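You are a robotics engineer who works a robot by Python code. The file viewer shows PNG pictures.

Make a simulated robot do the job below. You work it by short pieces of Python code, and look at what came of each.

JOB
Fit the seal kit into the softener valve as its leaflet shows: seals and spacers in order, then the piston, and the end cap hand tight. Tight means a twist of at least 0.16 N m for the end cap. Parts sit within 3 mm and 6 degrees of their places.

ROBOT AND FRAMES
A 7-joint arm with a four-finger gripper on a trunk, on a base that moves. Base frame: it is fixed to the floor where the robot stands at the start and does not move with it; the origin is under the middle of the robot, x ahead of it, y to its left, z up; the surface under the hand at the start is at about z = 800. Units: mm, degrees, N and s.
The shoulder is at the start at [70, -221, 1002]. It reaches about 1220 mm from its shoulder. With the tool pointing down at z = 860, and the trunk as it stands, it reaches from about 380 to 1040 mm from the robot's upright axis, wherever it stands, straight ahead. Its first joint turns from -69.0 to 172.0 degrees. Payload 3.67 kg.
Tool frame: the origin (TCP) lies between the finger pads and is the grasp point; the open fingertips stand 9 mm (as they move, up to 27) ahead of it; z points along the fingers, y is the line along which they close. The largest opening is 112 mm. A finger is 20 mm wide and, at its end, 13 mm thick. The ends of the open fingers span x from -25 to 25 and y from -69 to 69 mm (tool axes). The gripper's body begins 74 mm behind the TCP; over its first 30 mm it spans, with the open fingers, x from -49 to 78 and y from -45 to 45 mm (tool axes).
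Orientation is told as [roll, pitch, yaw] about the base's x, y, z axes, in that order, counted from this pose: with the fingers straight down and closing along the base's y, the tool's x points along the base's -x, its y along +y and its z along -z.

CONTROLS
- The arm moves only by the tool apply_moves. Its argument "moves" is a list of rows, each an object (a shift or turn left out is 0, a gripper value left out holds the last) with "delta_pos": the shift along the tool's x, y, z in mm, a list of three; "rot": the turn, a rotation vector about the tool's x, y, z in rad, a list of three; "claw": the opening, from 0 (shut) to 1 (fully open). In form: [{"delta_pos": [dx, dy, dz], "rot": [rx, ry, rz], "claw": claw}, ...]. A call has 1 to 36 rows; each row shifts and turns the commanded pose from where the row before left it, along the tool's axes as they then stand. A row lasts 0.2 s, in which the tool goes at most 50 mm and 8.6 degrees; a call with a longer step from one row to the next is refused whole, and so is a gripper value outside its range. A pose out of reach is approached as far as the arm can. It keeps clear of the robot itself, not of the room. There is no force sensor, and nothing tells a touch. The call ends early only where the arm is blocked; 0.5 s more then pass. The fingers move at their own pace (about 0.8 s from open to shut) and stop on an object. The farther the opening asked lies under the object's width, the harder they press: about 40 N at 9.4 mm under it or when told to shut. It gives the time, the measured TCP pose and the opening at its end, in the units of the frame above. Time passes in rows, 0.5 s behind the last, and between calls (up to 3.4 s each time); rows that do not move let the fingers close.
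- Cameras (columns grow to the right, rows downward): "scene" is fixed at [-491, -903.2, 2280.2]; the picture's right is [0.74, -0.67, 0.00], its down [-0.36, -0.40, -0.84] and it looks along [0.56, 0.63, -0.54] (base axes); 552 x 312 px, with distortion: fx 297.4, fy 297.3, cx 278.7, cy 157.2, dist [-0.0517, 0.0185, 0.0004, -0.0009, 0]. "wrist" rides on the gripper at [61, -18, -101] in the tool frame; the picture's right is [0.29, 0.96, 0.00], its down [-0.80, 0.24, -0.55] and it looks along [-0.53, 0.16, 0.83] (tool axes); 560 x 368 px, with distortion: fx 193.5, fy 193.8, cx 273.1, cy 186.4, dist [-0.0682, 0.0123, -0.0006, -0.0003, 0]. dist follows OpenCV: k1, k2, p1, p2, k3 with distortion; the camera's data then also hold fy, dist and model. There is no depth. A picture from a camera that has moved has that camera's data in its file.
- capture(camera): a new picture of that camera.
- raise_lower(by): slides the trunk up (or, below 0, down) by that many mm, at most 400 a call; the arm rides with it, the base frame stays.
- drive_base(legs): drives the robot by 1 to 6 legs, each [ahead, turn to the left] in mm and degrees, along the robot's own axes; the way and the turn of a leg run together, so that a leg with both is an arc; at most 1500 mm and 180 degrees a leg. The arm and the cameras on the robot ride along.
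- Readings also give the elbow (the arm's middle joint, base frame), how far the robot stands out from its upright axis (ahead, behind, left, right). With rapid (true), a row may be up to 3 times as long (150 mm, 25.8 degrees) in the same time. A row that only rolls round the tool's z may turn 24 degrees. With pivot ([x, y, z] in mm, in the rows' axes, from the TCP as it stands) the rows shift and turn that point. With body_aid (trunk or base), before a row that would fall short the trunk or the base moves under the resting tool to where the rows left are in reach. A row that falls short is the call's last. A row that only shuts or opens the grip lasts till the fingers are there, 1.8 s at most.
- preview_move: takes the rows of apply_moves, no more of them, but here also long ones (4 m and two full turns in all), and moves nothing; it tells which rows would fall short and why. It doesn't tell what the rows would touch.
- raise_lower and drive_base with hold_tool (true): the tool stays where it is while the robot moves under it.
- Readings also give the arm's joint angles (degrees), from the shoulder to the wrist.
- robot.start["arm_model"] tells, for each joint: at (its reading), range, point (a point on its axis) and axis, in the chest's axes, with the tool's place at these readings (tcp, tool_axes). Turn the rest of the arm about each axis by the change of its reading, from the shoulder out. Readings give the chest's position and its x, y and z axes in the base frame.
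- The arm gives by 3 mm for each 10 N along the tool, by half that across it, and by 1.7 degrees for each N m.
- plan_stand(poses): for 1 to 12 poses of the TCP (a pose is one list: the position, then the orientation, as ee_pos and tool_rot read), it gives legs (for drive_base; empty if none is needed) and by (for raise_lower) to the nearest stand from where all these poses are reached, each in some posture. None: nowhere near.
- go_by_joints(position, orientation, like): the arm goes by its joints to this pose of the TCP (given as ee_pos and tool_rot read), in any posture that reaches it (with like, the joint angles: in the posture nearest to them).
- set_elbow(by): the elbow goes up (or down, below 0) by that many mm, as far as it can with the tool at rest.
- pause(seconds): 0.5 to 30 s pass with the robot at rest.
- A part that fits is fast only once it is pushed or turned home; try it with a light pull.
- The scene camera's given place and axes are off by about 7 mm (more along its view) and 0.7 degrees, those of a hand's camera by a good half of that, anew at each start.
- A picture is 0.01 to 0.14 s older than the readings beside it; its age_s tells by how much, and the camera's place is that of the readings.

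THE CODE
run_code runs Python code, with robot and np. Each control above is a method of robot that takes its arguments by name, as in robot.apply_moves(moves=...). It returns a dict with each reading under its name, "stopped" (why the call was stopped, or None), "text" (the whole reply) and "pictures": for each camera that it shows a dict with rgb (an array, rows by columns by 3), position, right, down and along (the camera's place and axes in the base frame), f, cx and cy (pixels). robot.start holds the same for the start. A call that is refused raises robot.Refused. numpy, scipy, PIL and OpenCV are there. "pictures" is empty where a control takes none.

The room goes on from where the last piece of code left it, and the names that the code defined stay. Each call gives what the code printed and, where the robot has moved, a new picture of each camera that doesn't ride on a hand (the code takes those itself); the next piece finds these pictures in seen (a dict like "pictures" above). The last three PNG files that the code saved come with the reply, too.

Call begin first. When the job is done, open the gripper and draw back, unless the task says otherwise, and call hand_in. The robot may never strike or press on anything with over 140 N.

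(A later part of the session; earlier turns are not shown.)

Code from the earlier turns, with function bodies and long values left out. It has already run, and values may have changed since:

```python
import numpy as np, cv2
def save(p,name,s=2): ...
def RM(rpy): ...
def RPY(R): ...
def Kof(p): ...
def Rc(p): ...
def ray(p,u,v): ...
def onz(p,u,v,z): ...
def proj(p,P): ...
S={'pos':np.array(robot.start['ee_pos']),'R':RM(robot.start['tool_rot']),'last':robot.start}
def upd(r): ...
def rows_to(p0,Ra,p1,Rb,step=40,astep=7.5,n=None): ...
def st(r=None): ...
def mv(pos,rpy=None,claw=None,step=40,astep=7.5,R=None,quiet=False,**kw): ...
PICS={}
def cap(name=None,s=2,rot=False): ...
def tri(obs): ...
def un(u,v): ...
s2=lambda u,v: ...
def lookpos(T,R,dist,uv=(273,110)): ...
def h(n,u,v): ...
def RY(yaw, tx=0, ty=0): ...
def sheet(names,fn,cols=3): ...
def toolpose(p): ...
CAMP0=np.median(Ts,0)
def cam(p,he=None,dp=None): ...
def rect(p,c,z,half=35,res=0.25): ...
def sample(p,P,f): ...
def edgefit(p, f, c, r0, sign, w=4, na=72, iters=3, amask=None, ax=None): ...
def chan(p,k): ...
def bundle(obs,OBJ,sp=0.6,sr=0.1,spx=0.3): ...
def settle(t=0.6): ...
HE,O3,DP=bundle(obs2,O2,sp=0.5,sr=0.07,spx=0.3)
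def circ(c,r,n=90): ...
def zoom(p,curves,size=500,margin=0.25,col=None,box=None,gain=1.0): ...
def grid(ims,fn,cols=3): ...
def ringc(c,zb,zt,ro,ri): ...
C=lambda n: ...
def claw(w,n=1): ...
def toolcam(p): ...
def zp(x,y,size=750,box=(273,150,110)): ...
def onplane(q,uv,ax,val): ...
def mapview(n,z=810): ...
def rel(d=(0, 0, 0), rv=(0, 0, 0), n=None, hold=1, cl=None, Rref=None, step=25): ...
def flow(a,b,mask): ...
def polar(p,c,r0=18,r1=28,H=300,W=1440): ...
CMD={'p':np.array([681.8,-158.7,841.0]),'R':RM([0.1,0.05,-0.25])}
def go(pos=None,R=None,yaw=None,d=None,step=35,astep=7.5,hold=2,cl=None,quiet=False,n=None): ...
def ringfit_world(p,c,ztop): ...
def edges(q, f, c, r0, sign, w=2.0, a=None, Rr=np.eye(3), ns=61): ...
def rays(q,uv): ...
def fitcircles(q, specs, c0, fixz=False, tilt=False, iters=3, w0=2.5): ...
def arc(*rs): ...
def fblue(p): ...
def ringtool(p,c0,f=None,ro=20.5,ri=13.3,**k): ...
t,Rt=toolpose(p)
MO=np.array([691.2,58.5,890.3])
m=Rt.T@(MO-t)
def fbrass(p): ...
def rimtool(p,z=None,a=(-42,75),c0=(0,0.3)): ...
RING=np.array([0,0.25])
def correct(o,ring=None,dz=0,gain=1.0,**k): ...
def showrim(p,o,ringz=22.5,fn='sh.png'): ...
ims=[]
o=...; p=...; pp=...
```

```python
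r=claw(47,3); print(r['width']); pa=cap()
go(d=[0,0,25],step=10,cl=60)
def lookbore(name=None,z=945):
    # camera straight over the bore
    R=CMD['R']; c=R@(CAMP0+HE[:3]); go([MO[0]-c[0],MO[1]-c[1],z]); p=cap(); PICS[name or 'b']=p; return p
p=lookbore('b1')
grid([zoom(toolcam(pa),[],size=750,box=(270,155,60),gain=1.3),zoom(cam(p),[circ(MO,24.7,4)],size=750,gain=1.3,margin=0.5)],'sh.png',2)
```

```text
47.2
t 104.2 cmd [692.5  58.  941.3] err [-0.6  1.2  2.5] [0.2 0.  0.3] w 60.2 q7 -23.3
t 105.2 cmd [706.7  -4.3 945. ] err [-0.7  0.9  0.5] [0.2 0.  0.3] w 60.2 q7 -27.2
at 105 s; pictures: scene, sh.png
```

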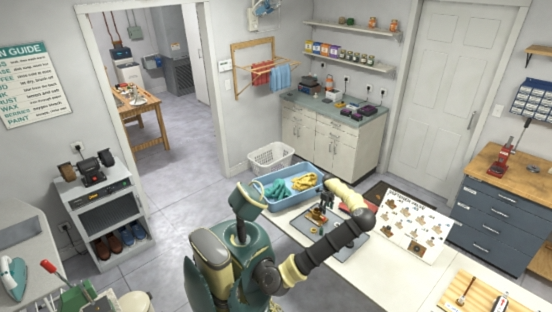

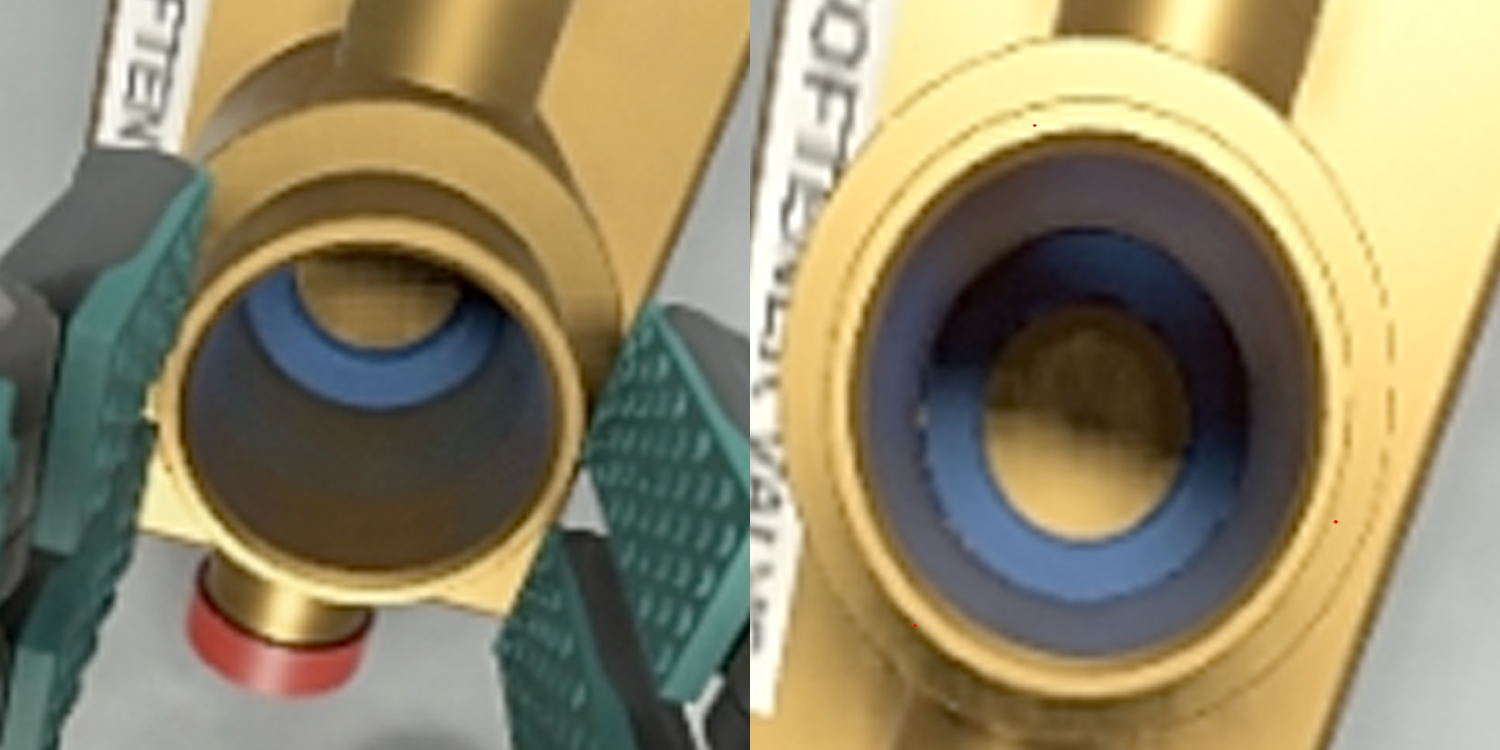

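```python
PICS['r1']=pa
def gray(p): return p['rgb'].astype(float).mean(2)
# rim in tool frame from the full view
q=toolcam(pa); f=fbrass(pa)
rim=fitcircles(q,[(f,22.7,1,0,arc((-60,75))),(f,24.7,-1,0,arc((-40,40),(150,230)))],[0.3,0,27]); print('rim tool',rim, toolpose(pa)[0])
ims=[]
for n in ['v0','v2','v4']:
    p=cam(PICS[n],dp=DP[n]); ims.append(zoom(p,[circ([691.2,58.5,891],22.7,50),circ([691.2,58.5,829],21.2,50),circ([691.2,58.5,833],21.2,50)],size=500,gain=1.6))
m=rim[0]
for dd in [52,55,58]:
    ims.append(zoom(q,[circ(m,22.7,50),circ(m+[0,0,dd],20.5,50),circ(m+[0,0,dd],13.3,40)],size=500,gain=1.4))
grid(ims,'sh.png')
```

```text
rim tool (array([ 0.5591743,  0.1583769, 26.4442435]), array([0., 0.]), 0.08497638016491749, 93) [691.44954327  57.7694867  917.46361666]
at 105 s; pictures: sh.png
```

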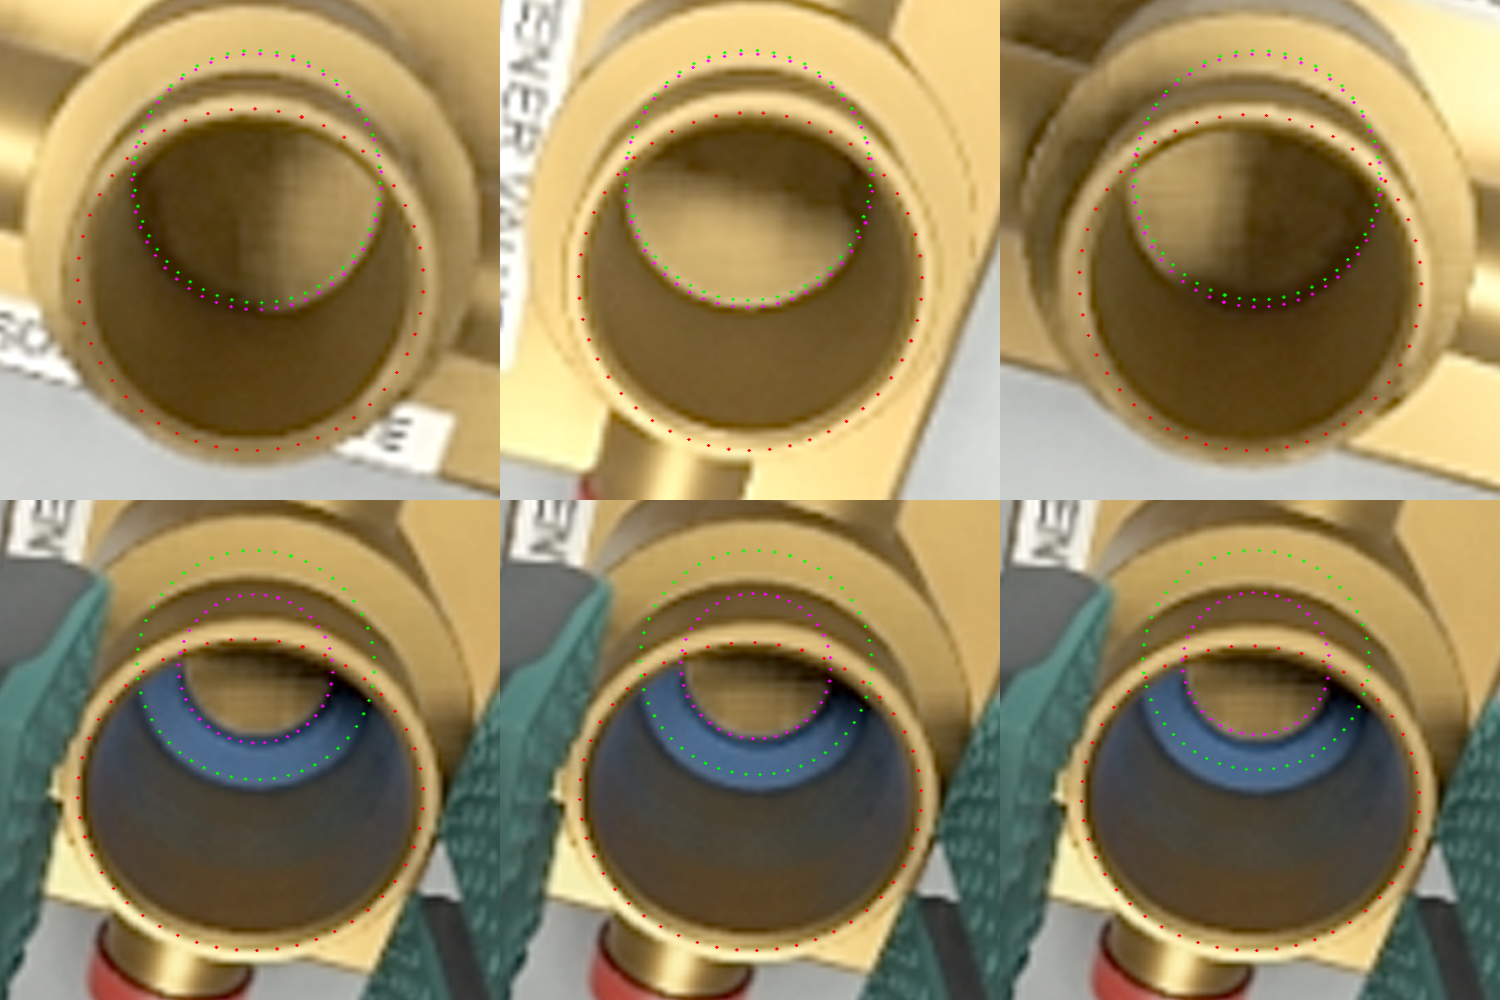

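```python
MO=np.array([691.2,58.5,891.0])
def rimworld(p):
    # refine a picture's position so the rim sits at MO
    q=cam(p); f=fbrass(p)
    o=fitcircles(q,[(f,22.7,1,0,arc((0,360)))],MO,fixz=True,w0=2.5)
    q['position']=q['position']-(o[0]-MO); return q,o
qb,o=rimworld(PICS['b1']); print(o)
p=PICS['b1']; im=p['rgb'].astype(float); fb=(im[...,2]-im[...,0])/(im[...,2]+im[...,0]+10)*100
for tl in (False,True): print('coax',fitcircles(qb,[(fb,20.5,-1,0,arc((0,360))),(fb,13.3,1,0,arc((0,360)))],[691.2,58.5,840],tilt=tl))
ims=[]
for z in [837,840,843]:
    ims.append(zoom(qb,[circ(MO,22.7,50),circ([691.2,58.5,z],20.5,50),circ([691.2,58.5,z],13.3,40)],size=550,gain=1.8,margin=0.05))
q1=cam(PICS['v1'],dp=DP['v1'])
for z in [831,834,837]:
    ims.append(zoom(q1,[circ(MO,22.7,50),circ([691.2,58.5,z],21.2,50)],size=550,gain=1.8,margin=0.05))
grid(ims,'sh.png')
```

```text
(array([690.16050473,  59.27505229, 891.        ]), array([0., 0.]), 0.06430033908127797, 120)
coax (array([691.68651326,  58.1762791 , 840.3154552 ]), array([0., 0.]), 0.355481072533923, 236)
coax (array([691.52145329,  58.24938322, 844.68468618]), array([ -5.20783463, -16.99950361]), 0.2587119562746878, 231)
at 105 s; pictures: sh.png
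```

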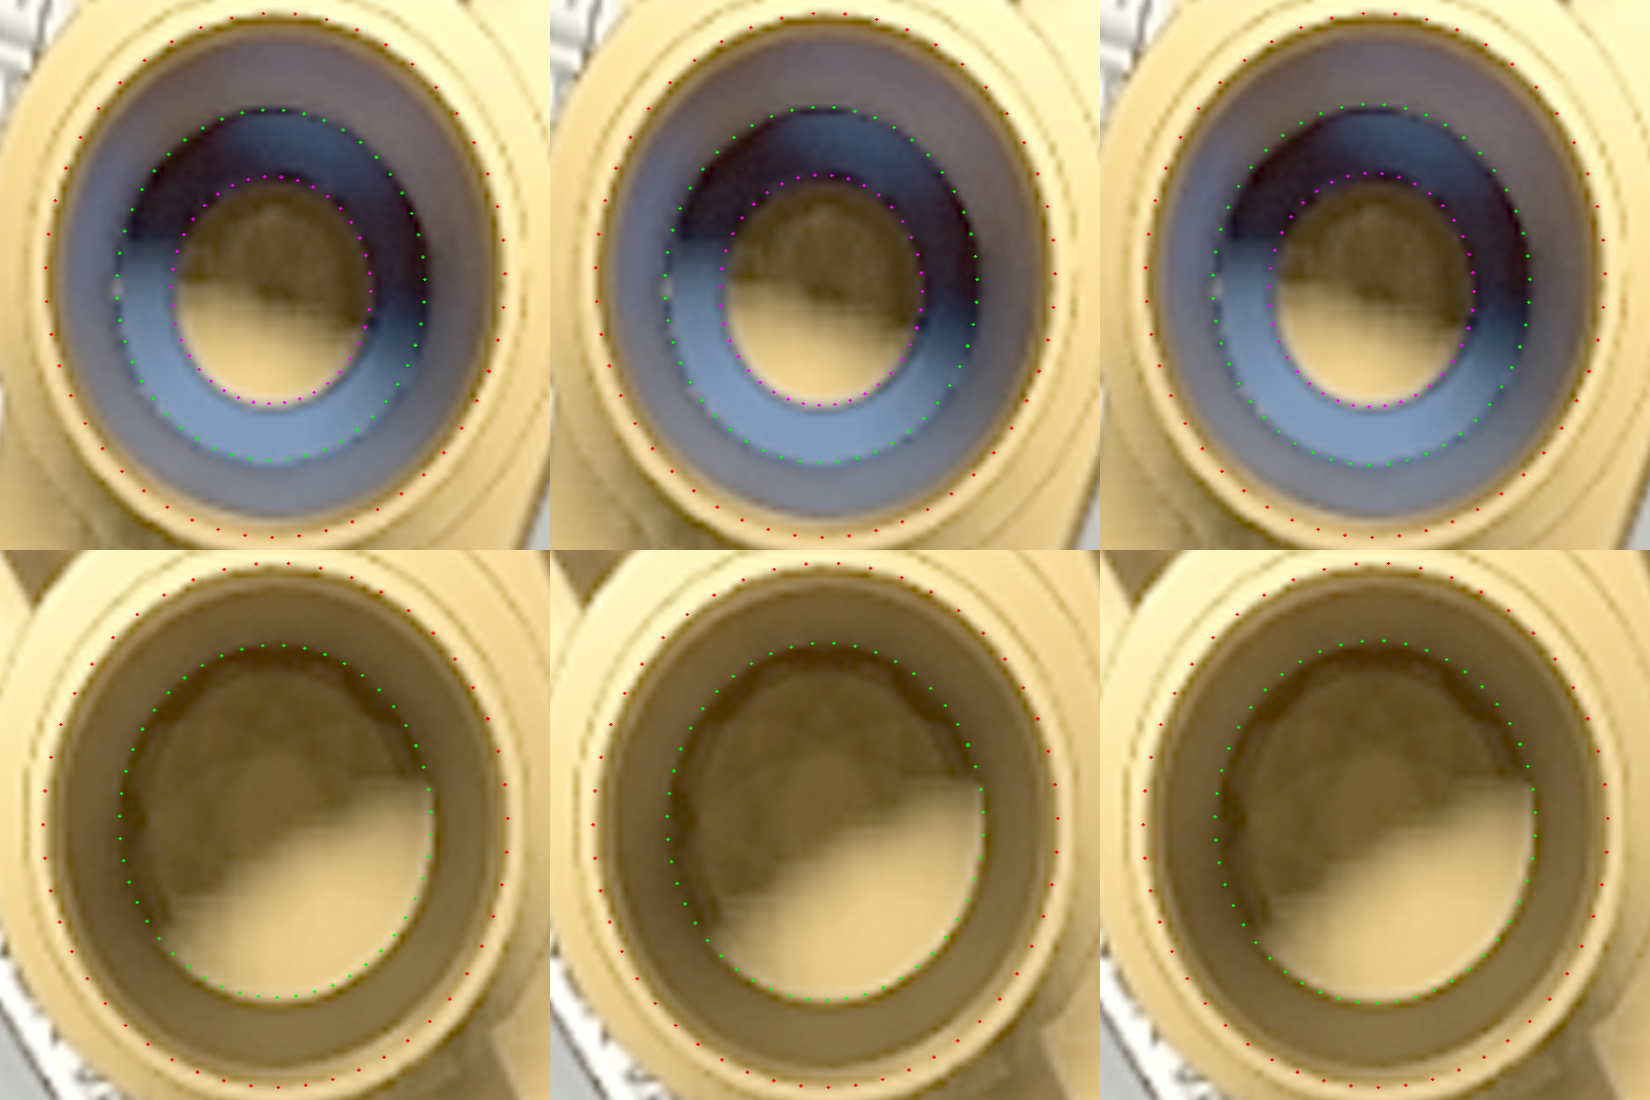

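```python
def inspect(tag,ztop,off=55,z=945,cxy=None,ro=20.5,ri=13.3):
    R=CMD['R']; c=R@(CAMP0+HE[:3]); ims=[]; qs=[]
    ex=R[:,0]; ey=R[:,1]
    cxy=MO[:2] if cxy is None else cxy
    for i,d in enumerate([ex*0,ex*off,ey*off+ex*15,-ex*22,-ey*off+ex*15]):
        go([MO[0]-c[0]+d[0],MO[1]-c[1]+d[1],z],quiet=True); p=cap(); PICS[tag+str(i)]=p
        q=cam(p); f=fbrass(p)
        o=fitcircles(q,[(f,22.7,1,0,arc((0,360)))],MO,fixz=True,w0=2.5)
        q['position']=q['position']-(o[0]-MO); qs.append(q)
        ims.append(zoom(q,[circ(MO,22.7,50),circ([cxy[0],cxy[1],ztop],ro,40),circ([cxy[0],cxy[1],ztop],ri,30)],size=550,gain=1.6,margin=0.05))
    grid(ims,'sh.png'); return qs
claw(100)
qs=inspect('i1_',840.3,cxy=[691.6,58.2])
```

```text
at 110 s; pictures: scene, sh.png
```

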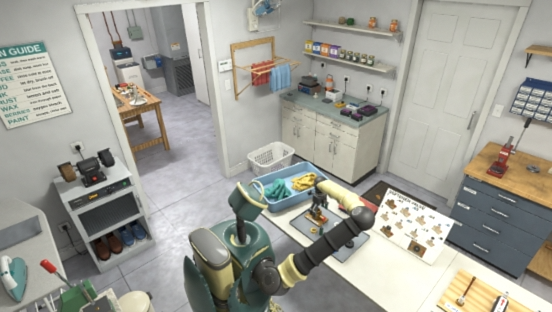

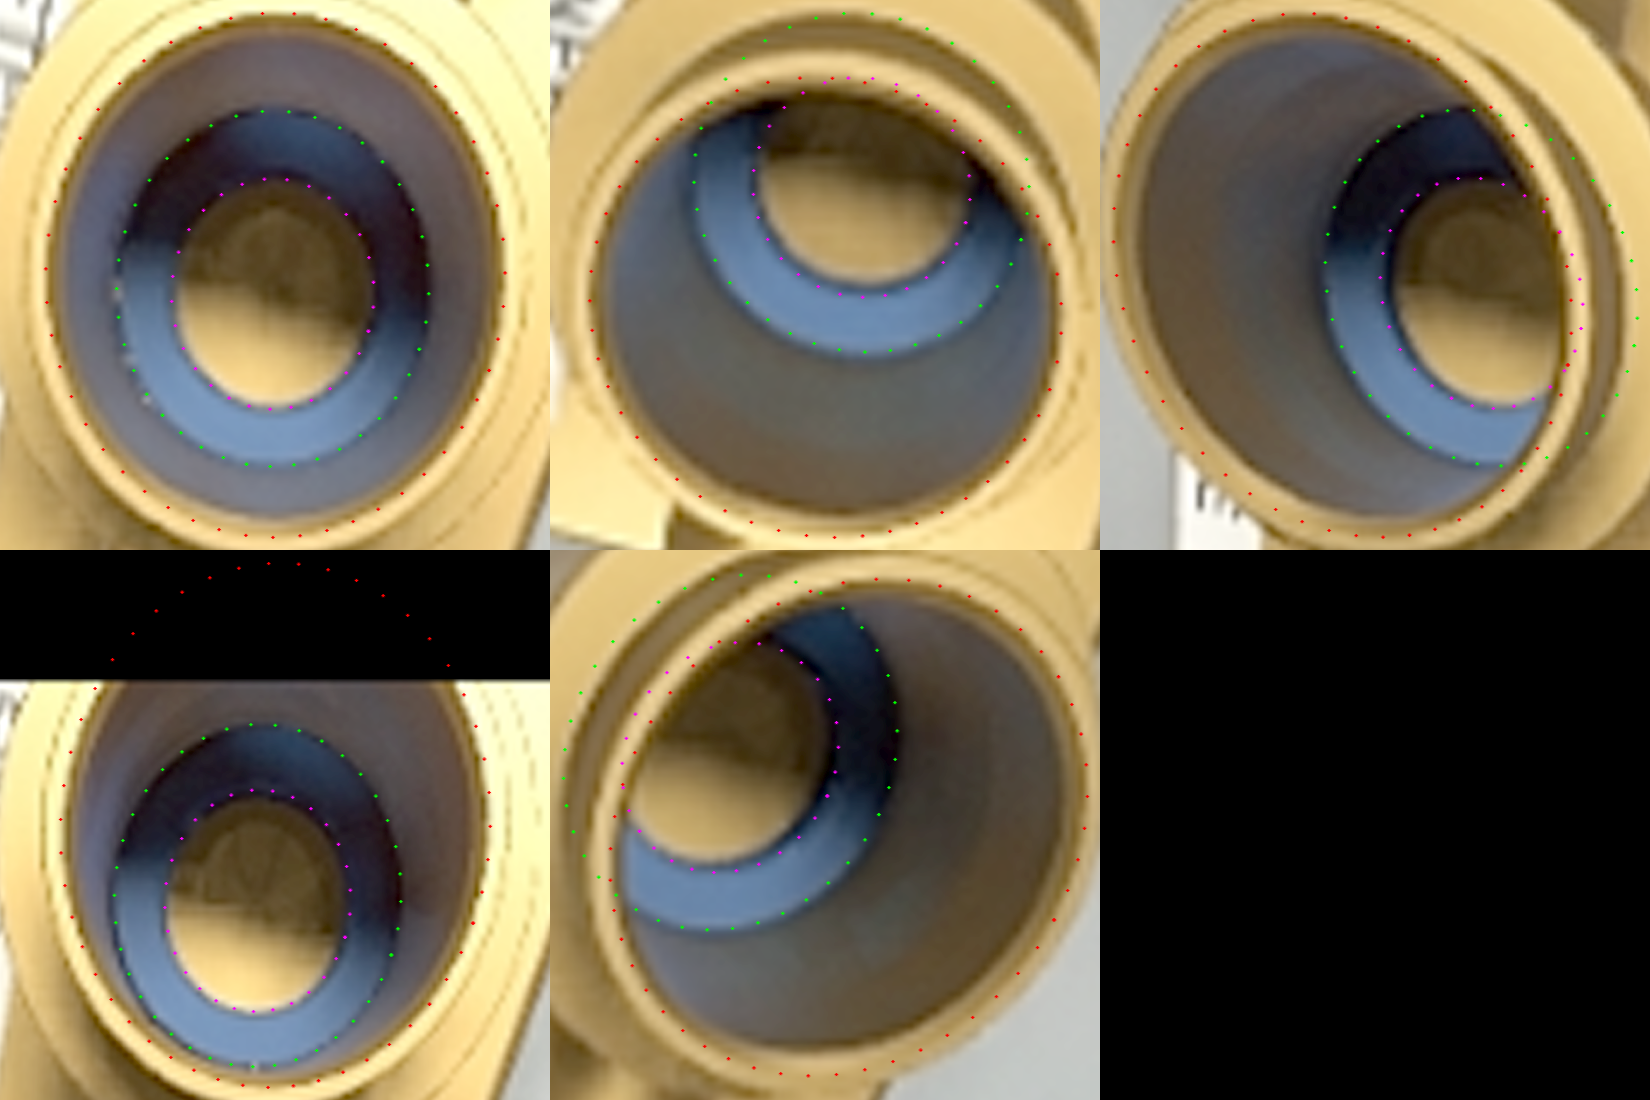

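```python
go([740.5,-84.1,950],cl=52)
go([740.5,-84.1,880],step=25)
go([740.5,-84.1,858],step=10)
p=cap('w'); o=ringtool(p,[0,0,36.5],f=gray(p),ro=20.6,ri=13.1); print(o)
c=o[0]
grid([zoom(toolcam(p),[],size=700,box=(270,155,55)),zoom(toolcam(p),ringc(c,c[2]+17,c[2],20.5,13.3),size=700,box=(270,155,55))],'sh.png',2)
```

```text
t 112.1 cmd [740.5 -84.1 950. ] err [-0.4  1.   0.2] [ 0.  -0.1  0.3] w 51.4 q7 -34.2
t 113.4 cmd [740.5 -84.1 880. ] err [-0.9  1.8  1.5] [ 0.  -0.1  0.4] w 51.4 q7 -32.2
t 114.5 cmd [740.5 -84.1 858. ] err [-0.3  0.6  0.8] [ 0.  -0.1  0.4] w 51.4 q7 -31.7
(array([-0.05469353,  0.93120404, 35.90693098]), array([0., 0.]), 0.1376980261959897, 200)
at 115 s; pictures: scene, w.png, sh.png
```

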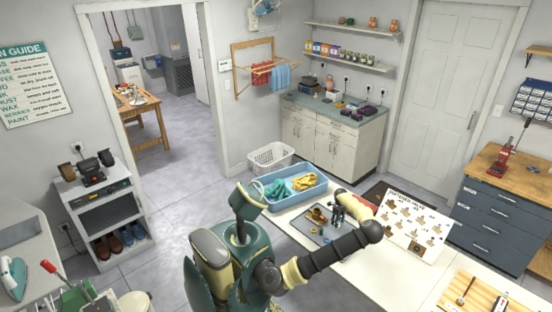

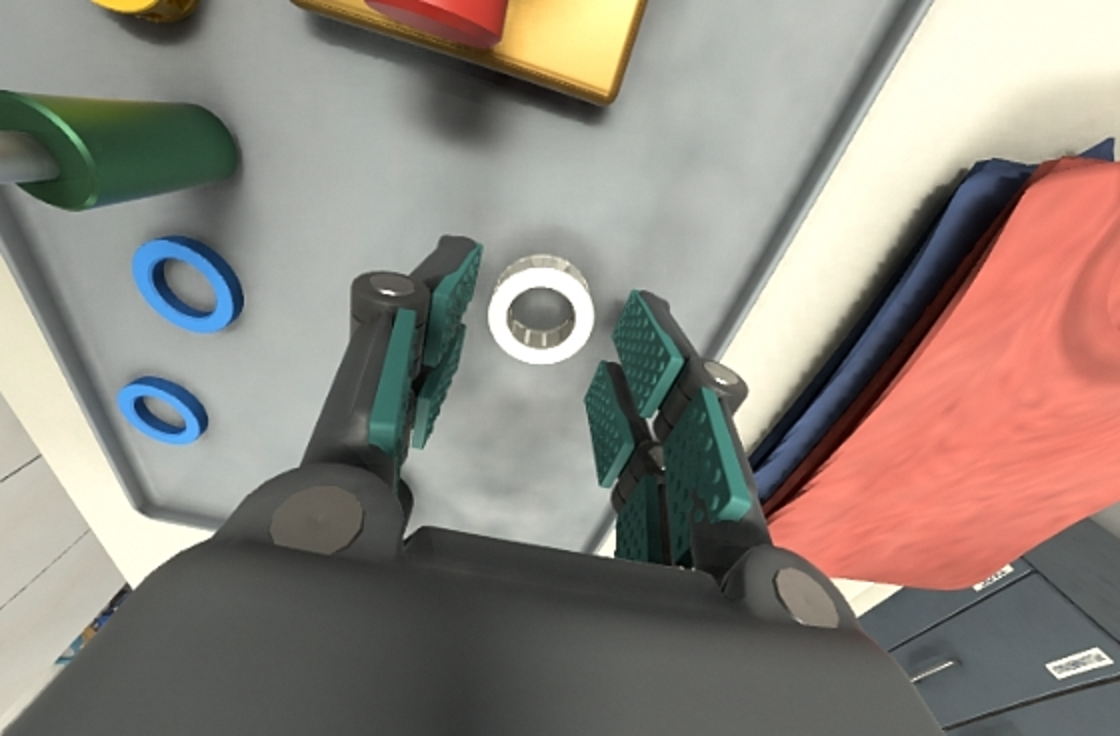

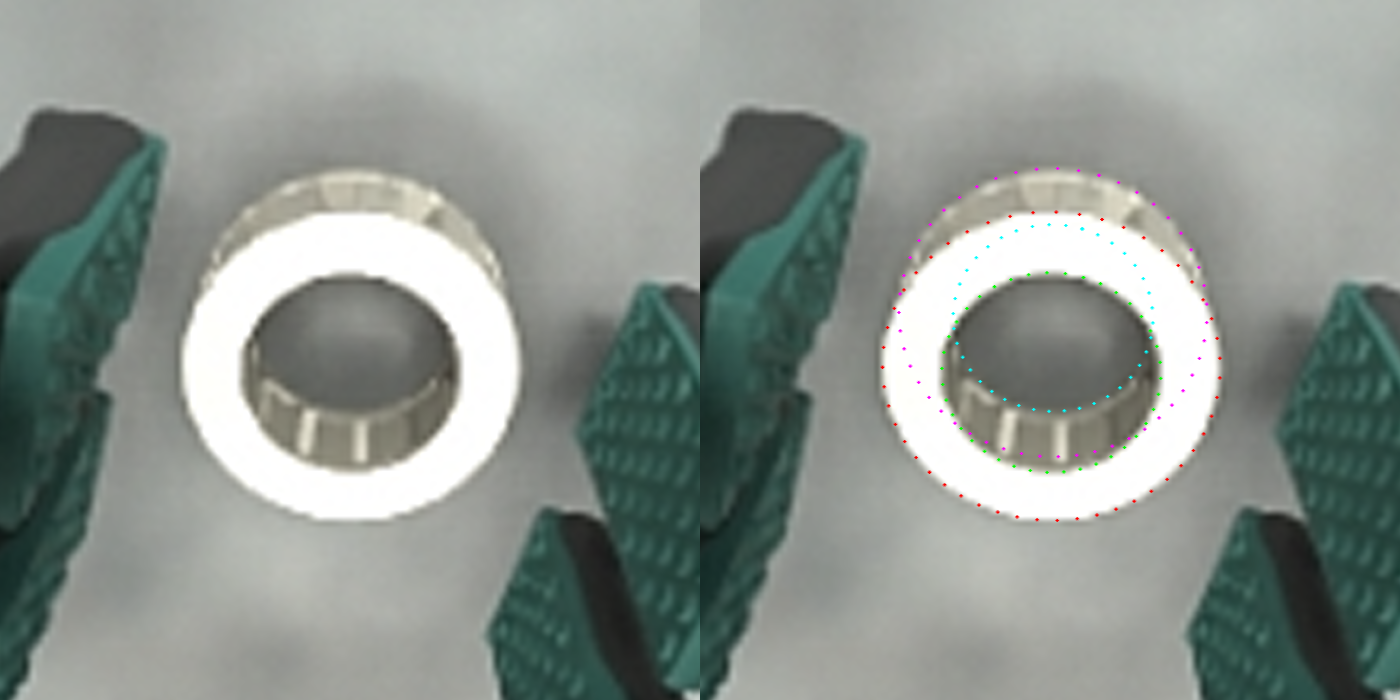

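```python
correct(o,dz=-10); p=cap(); o=ringtool(p,[0,0,26],f=gray(p),ro=20.6,ri=13.1); print(o)
correct(o,dz=-8.5,gain=0.6); p=cap(); o=ringtool(p,[0,0,17.5],f=gray(p),ro=20.6,ri=13.1); print(o)
r=claw(44);r=claw(35,2);print(r['width']); p=cap(); print(ringtool(p,[0,0,17.5],f=gray(p),ro=20.6,ri=13.1))
go(d=[0,0,10],step=5); go(d=[0,0,30]); p2=cap(); o=ringtool(p2,[0,0,17.5],f=gray(p2),ro=20.6,ri=13.1); print(o,ringtool(p2,[0,0,17.5],f=gray(p2),ro=20.6,ri=13.1,tilt=True))
c=o[0]
grid([zoom(toolcam(p),[],size=700,box=(270,165,55)),zoom(toolcam(p2),ringc(c,c[2]+17,c[2],20.5,13.3),size=700,box=(270,165,55))],'sh.png',2)
```

```text
t 115.6 cmd [741.2 -84.2 848. ] err [0.  2.1 0.9] [ 0.  -0.1  0.4] w 51.4 q7 -31.5
(array([-0.69107043,  0.03820089, 25.69786545]), array([0., 0.]), 0.21298127278917356, 200)
t 116.7 cmd [741.1 -84.6 839.5] err [0.1 2.  0.5] [ 0.  -0.1  0.4] w 51.4 q7 -31.3
(array([ 0.30005121, -0.29485969, 17.0878207 ]), array([0., 0.]), 0.10964522997086235, 200)
39.0
(array([ 0.30592721,  0.07036994, 17.25798071]), array([0., 0.]), 0.15939546604707377, 200)
t 119.4 cmd [741.1 -84.6 849.5] err [-1.   1.9  0.9] [0.  0.  0.4] w 39.0 q7 -31.6
t 120.5 cmd [741.1 -84.6 879.5] err [-0.7  0.7  0.1] [ 0.  -0.1  0.3] w 35.2 q7 -32.3
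(array([ 0.60266139, -0.48636005, 20.01860636]), array([0., 0.]), 0.5780034368404277, 145) (array([ 2.01540435, -0.65569918, 15.57347952]), array([ 15.15195674, -11.57164574]), 0.5572522136058815, 141)
at 121 s; pictures: scene, sh.png
```

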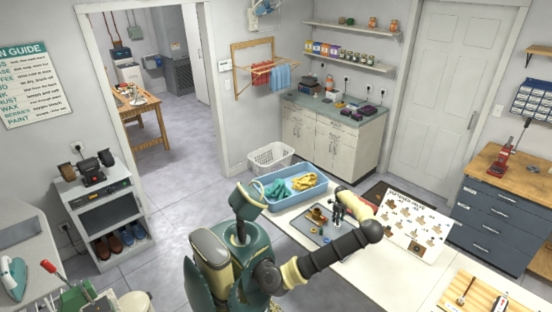

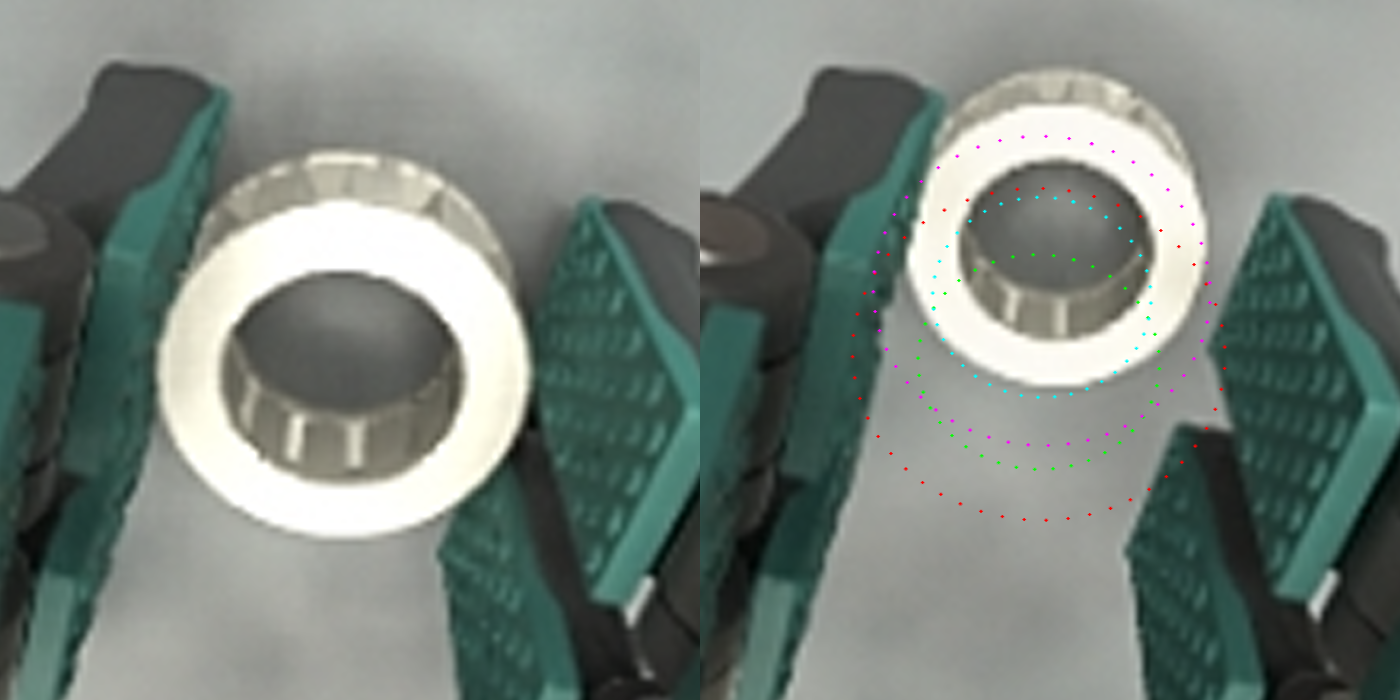

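```python
o=ringtool(p2,[0,0,57.5],f=gray(p2),ro=20.6,ri=13.1); print(o); t,Rt=toolpose(p2); print(t+Rt@o[0])
t,Rt=toolpose(p); print(t+Rt@np.array([0.3,0.07,17.26]))
print(S['last']['text'])
ims=[rect(cam(pp_),[740.5,-84.1],821.8,30,0.12)[0] for pp_ in (PICS['w'],p,p2)]
grid(ims,'sh.png')
```

```text
(array([-0.87994868,  1.55632976, 56.74687199]), array([0., 0.]), 0.16785184174063517, 200)
[741.23727116 -84.07306879 823.46941119]
[740.99647878 -84.67414541 823.42684212]
time: 120.5
ee_pos: [740.4, -83.9, 879.6]
tool_rot: [0.1, 0.0, -89.7]
width: 35.2
joint angles: [123.8, 30.0, 55.9, 101.3, 116.7, 70.9, -32.3]
elbow: [466.7, -454.6, 1241.8]
joints allow a turn about the tool's z of: [230.0, -140.0]
trunk travel left (down, up): [-450.0, 390.0]
robot x, y, heading: [2.3, 0.1, 0.1]
stands out: [802.0, 280.0, 300.0, 550.0]
chest position: [0.8, -0.7, 1000.5]
chest axes: [[1.0, 0.0, -0.0004], [0.0, 1.0, 0.0004], [0.0004, -0.0004, 1.0]]
at 121 s; pictures: sh.png
```

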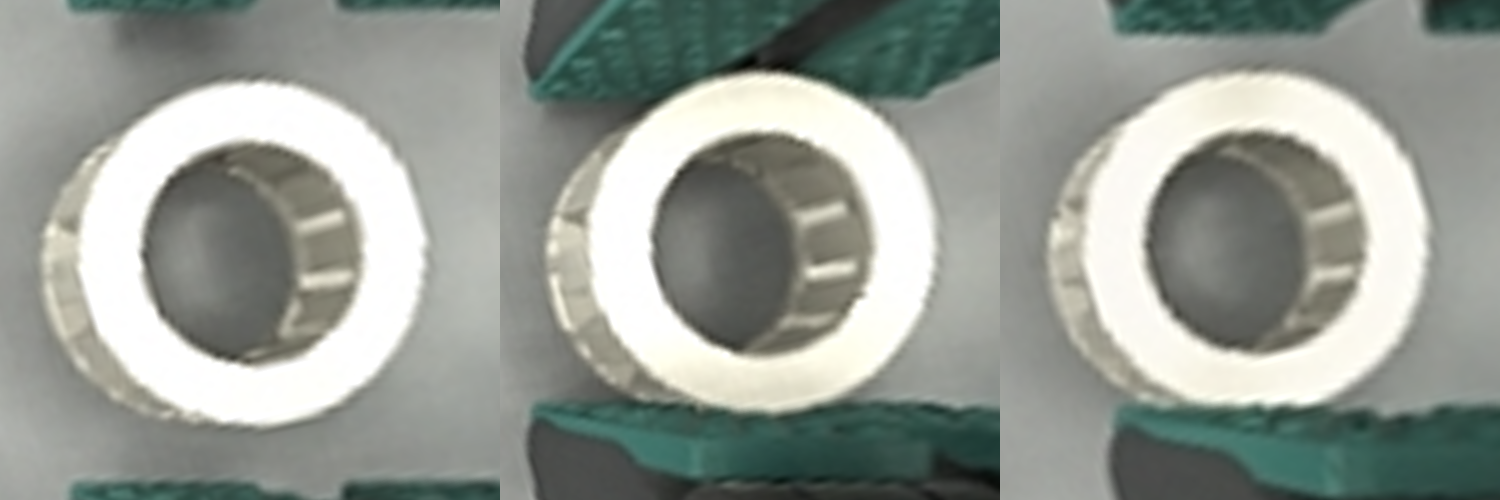

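```python
claw(52)
go([741.0,-84.6,850],step=15); go([741.0,-84.6,839.5],step=5)
W=dict(ro=20.6,ri=13.1)
p=cap(); print(ringtool(p,[0,0,17.5],f=gray(p),**W))
ims=[]
r=claw(44);r=claw(31,3);print(r['width']); p=cap(); o=ringtool(p,[0,0,17.5],f=gray(p),**W); print(o); ims.append(zoom(toolcam(p),[],size=550,box=(270,165,60)))
r=settle(2); print(r['width'])
for i in range(2):
    go(d=[0,0,2.5]); p=cap(); o=ringtool(p,o[0],f=gray(p),**W); print(o); ims.append(zoom(toolcam(p),[],size=550,box=(270,165,60)))
r=settle(2); print(r['width']); p=cap(); o=ringtool(p,o[0],f=gray(p),**W); print(o)
grid(ims,'sh.png')
```

```text
t 122.3 cmd [741.  -84.6 850. ] err [-1.8  1.4 -0.9] [ 0.  -0.1  0.4] w 52.2 q7 -31.4
t 123.6 cmd [741.  -84.6 839.5] err [-1.3  1.2  1.1] [ 0.1 -0.1  0.3] w 52.2 q7 -31.2
(array([-1.44112701,  1.69427329, 17.62741027]), array([0., 0.]), 0.20172921230408214, 200)
39.6
(array([-0.52379576,  0.06497848, 17.28707917]), array([0., 0.]), 0.19219888107406735, 200)
39.6
t 128.3 cmd [741.  -84.6 842. ] err [-0.3  1.4  1.6] [0.1 0.  0.3] w 39.6 q7 -31.3
(array([-0.5505244 ,  0.06389097, 17.31950225]), array([0., 0.]), 0.19945695288756493, 200)
t 129.2 cmd [741.  -84.6 844.5] err [0.  2.5 1.3] [0.1 0.  0.3] w 39.6 q7 -31.4
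(array([-0.60838327,  0.08352535, 17.452593  ]), array([0., 0.]), 0.20394459899755457, 200)
39.6
(array([-0.54031005,  0.07516696, 17.2633716 ]), array([0., 0.]), 0.1212288768678631, 200)
at 131 s; pictures: scene, sh.png
```

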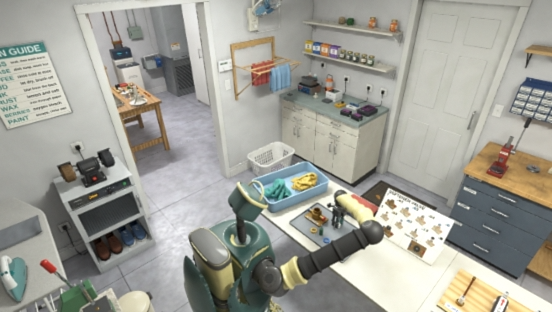

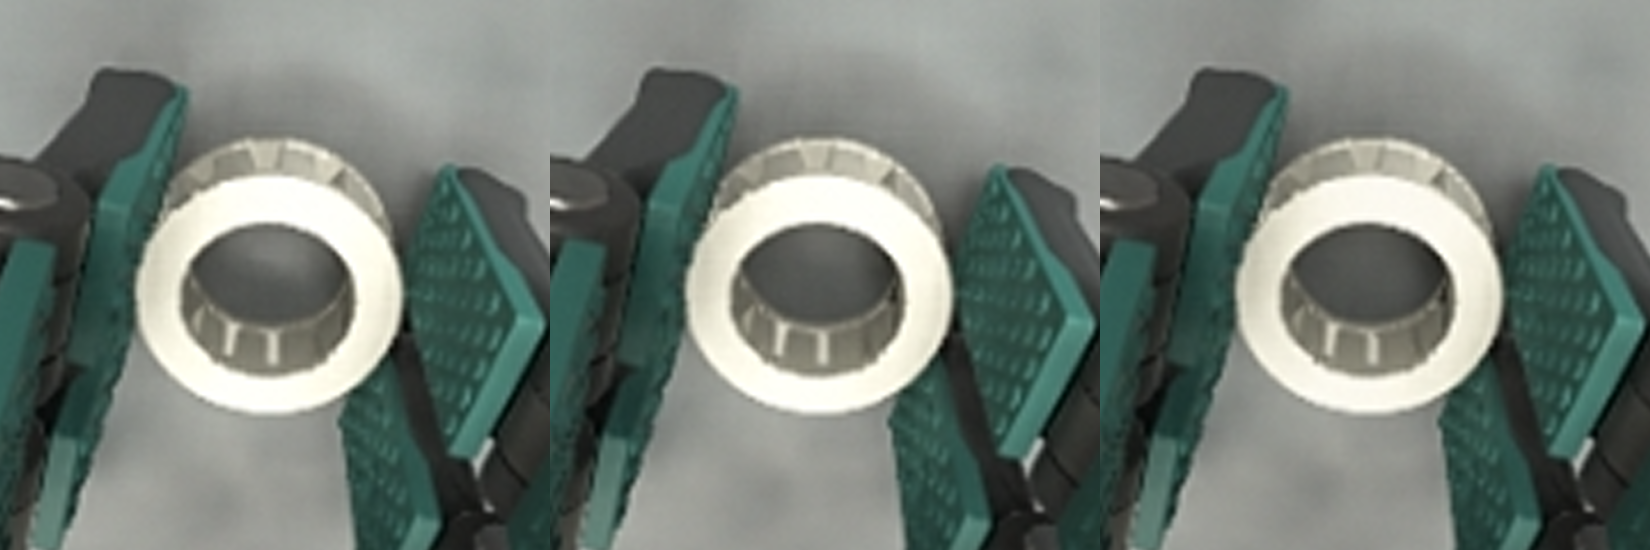

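```python
def chk(o,f=gray,**k):
    p=cap(); o=ringtool(p,o[0],f=f(p),**k); print('   ring',o[0].round(2),round(o[2],2),'w',S['last']['width']); return p,o
go(d=[0,-20,0]); p,o=chk(o,**W)
go(d=[0,20,0]); p,o=chk(o,**W)
go(d=[0,0,8],step=4); p,o=chk(o,**W)
go(d=[0,0,15],step=5); p,o=chk(o,**W)
grid([zoom(toolcam(p),[],size=550,box=(270,165,60))],'sh.png',1)
```

```text
t 132.0 cmd [ 741.  -104.6  844.5] err [-0.1  1.7  0.9] [0.1 0.  0.4] w 39.6 q7 -32.5
   ring [-0.58  0.1  17.37] 0.21 w 39.6
t 132.8 cmd [741.  -84.6 844.5] err [0.3 1.3 0.9] [0.1 0.  0.4] w 39.6 q7 -31.5
   ring [-0.57  0.08 17.31] 0.15 w 39.6
t 133.7 cmd [741.  -84.6 852.5] err [-0.8  0.1  1.2] [0.1 0.  0.3] w 39.6 q7 -31.7
   ring [-0.66  0.11 17.53] 0.22 w 39.6
t 135.0 cmd [741.  -84.6 867.5] err [0.2 0.1 2. ] [0.1 0.  0.3] w 39.6 q7 -32.0
   ring [-0.45  0.04 17.2 ] 0.21 w 39.6
at 135 s; pictures: scene, sh.png
```

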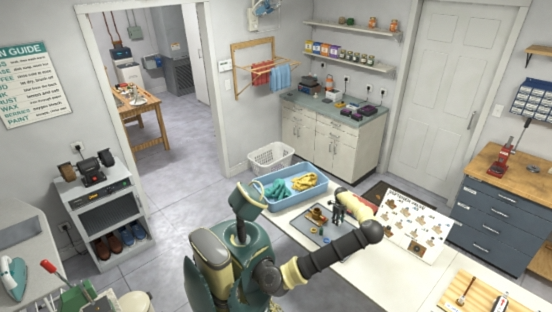

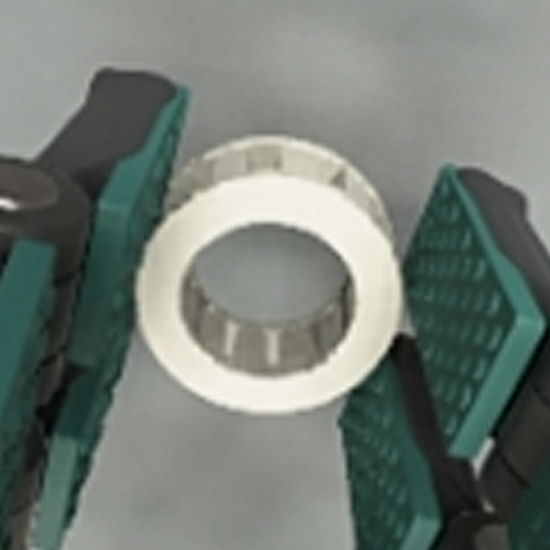

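```python
go([741,-84.6,955],step=12); p,o=chk(o,**W)
go([692.3,57.8,955],step=15); go([692.3,57.8,932],step=8); p,oR=chk(o,**W)
RING=np.array([-0.5,0.15])
def rimtool(p,z=None,a=(-42,75),c0=(0,0.3)):
    z=CMD['p'][2]-MO[2]+0.9 if z is None else z
    f=fbrass(p); im=p['rgb'].astype(float); A=arc(a)
    return fitcircles(toolcam(p),[(f,22.7,1,0,A),(f,24.7,-1,0,A)],[c0[0],c0[1],z],fixz=True,w0=2.0)
o=rimtool(p); print(o); showrim(p,o,17.3)
```

```text
t 137.1 cmd [741.  -84.6 955. ] err [-0.5  0.8  0.3] [0.1 0.  0.4] w 39.6 q7 -34.3
   ring [-0.22  0.03 16.79] 0.18 w 39.6
t 140.0 cmd [692.3  57.8 955. ] err [-1.3  0.5  0.8] [0.1 0.  0.4] w 39.6 q7 -23.7
t 141.1 cmd [692.3  57.8 932. ] err [-0.2  0.7  0.9] [0.1 0.  0.3] w 39.6 q7 -22.9
   ring [-0.51  0.13 17.38] 0.19 w 39.6
(array([-0.0489365 ,  0.19479006, 41.9       ]), array([0., 0.]), 0.10240474711437031, 67)
at 141 s; pictures: scene, sh.png
```

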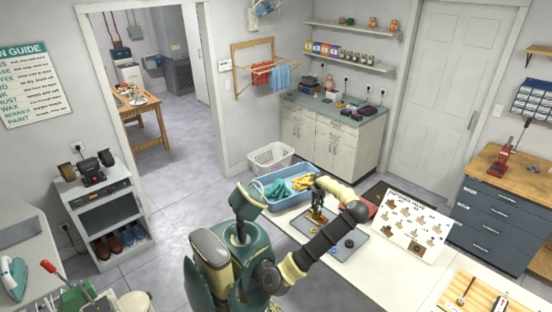

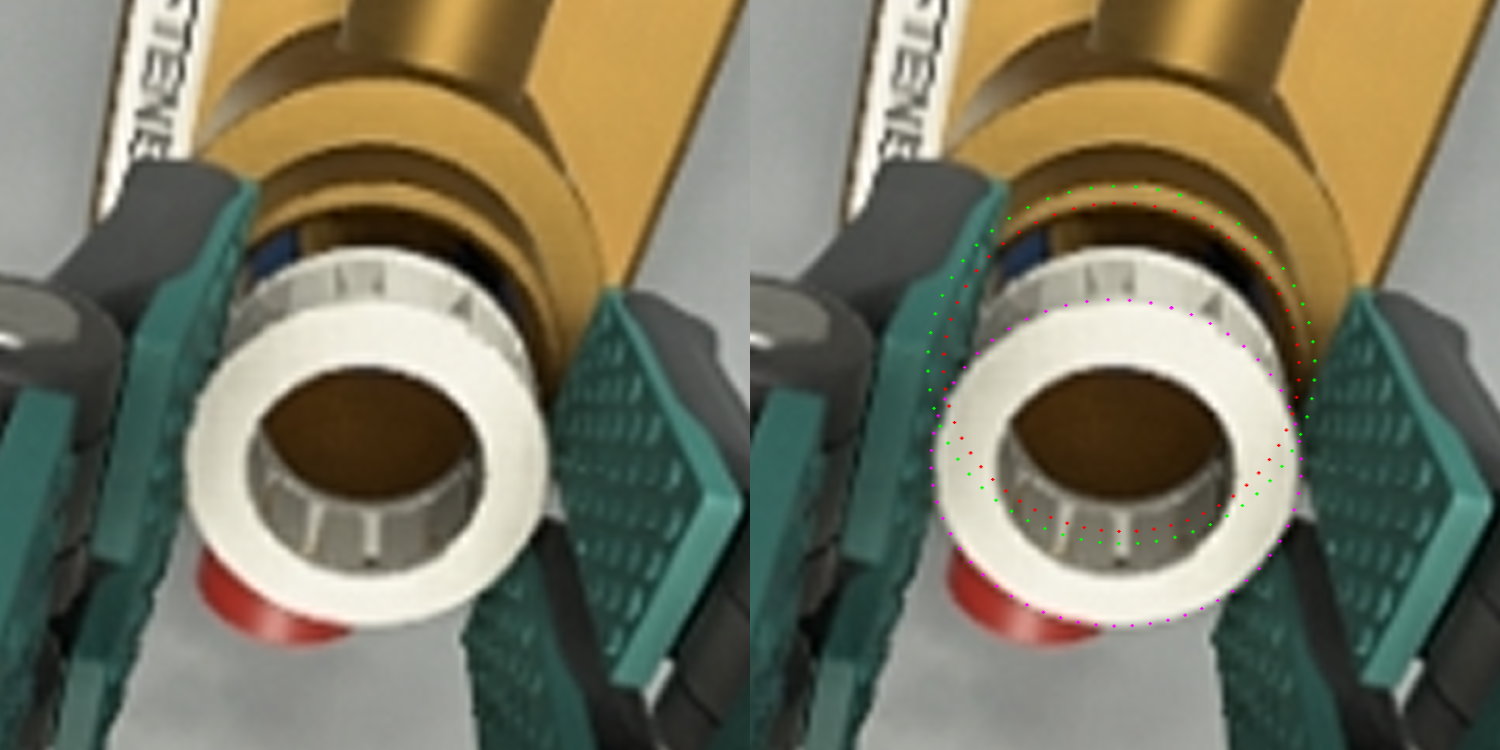

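```python
ims=[];pp=p
for dz in [-3.5,-2.5,-2.5,-2.5,-2.5,-1.3]:
    correct(o,dz=dz,gain=0.5); p=cap(); 
    # hide the white spacer from the rim fit
    im=p['rgb'].astype(float)
    f=np.clip(im[...,0]-im[...,2],0,None)+0.0
    z=CMD['p'][2]-MO[2]+0.9; A=arc((-42,75))
    o=fitcircles(toolcam(p),[(f,22.7,1,0,A),(f,24.7,-1,0,A)],[0,0.2,z],fixz=True,w0=1.8)
    oR=ringtool(p,[-0.5,0.1,17.3],f=gray(p),fixz=True,**W)
    print('   rim',o[0].round(2),'cam z',toolpose(p)[0].round(1),'ring',oR[0].round(2)); pp=p
    ims.append(zoom(toolcam(p),[],size=550,box=(270,155,50)))
    if np.linalg.norm(oR[0][:2]-RING)>0.7 or S['pos'][2]-CMD['p'][2]>3.2: print('check'); break
grid(ims,'sh.png')
```

```text
t 141.8 cmd [692.3  58.  928.5] err [-1.   0.5 -0.1] [0.1 0.  0.4] w 39.6 q7 -22.8
   rim [ 0.17 -0.57 38.4 ] cam z [690.8  58.4 930.1] ring [-0.49  0.1  17.3 ]
t 142.5 cmd [692.   58.4 926. ] err [-0.9  1.9  1.8] [0.1 0.  0.4] w 39.6 q7 -22.7
   rim [-0.29 -0.17 35.9 ] cam z [689.9  58.  927.1] ring [-0.47  0.12 17.3 ]
t 143.2 cmd [691.8  58.5 923.5] err [0.1 1.6 2.7] [ 0.1 -0.1  0.4] w 39.3 q7 -22.7
   rim [-0.95 -0.7  33.4 ] cam z [691.1  59.7 925.2] ring [-0.21  0.19 17.3 ]
t 143.9 cmd [691.4  58.2 921. ] err [0.8 1.1 4.7] [ 0.2 -0.1  0.3] w 39.3 q7 -22.6
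   rim [-0.83 -0.31 30.9 ] cam z [691.9  58.9 925.1] ring [-0.23  0.18 17.3 ]
check
at 144 s; pictures: scene, sh.png
```

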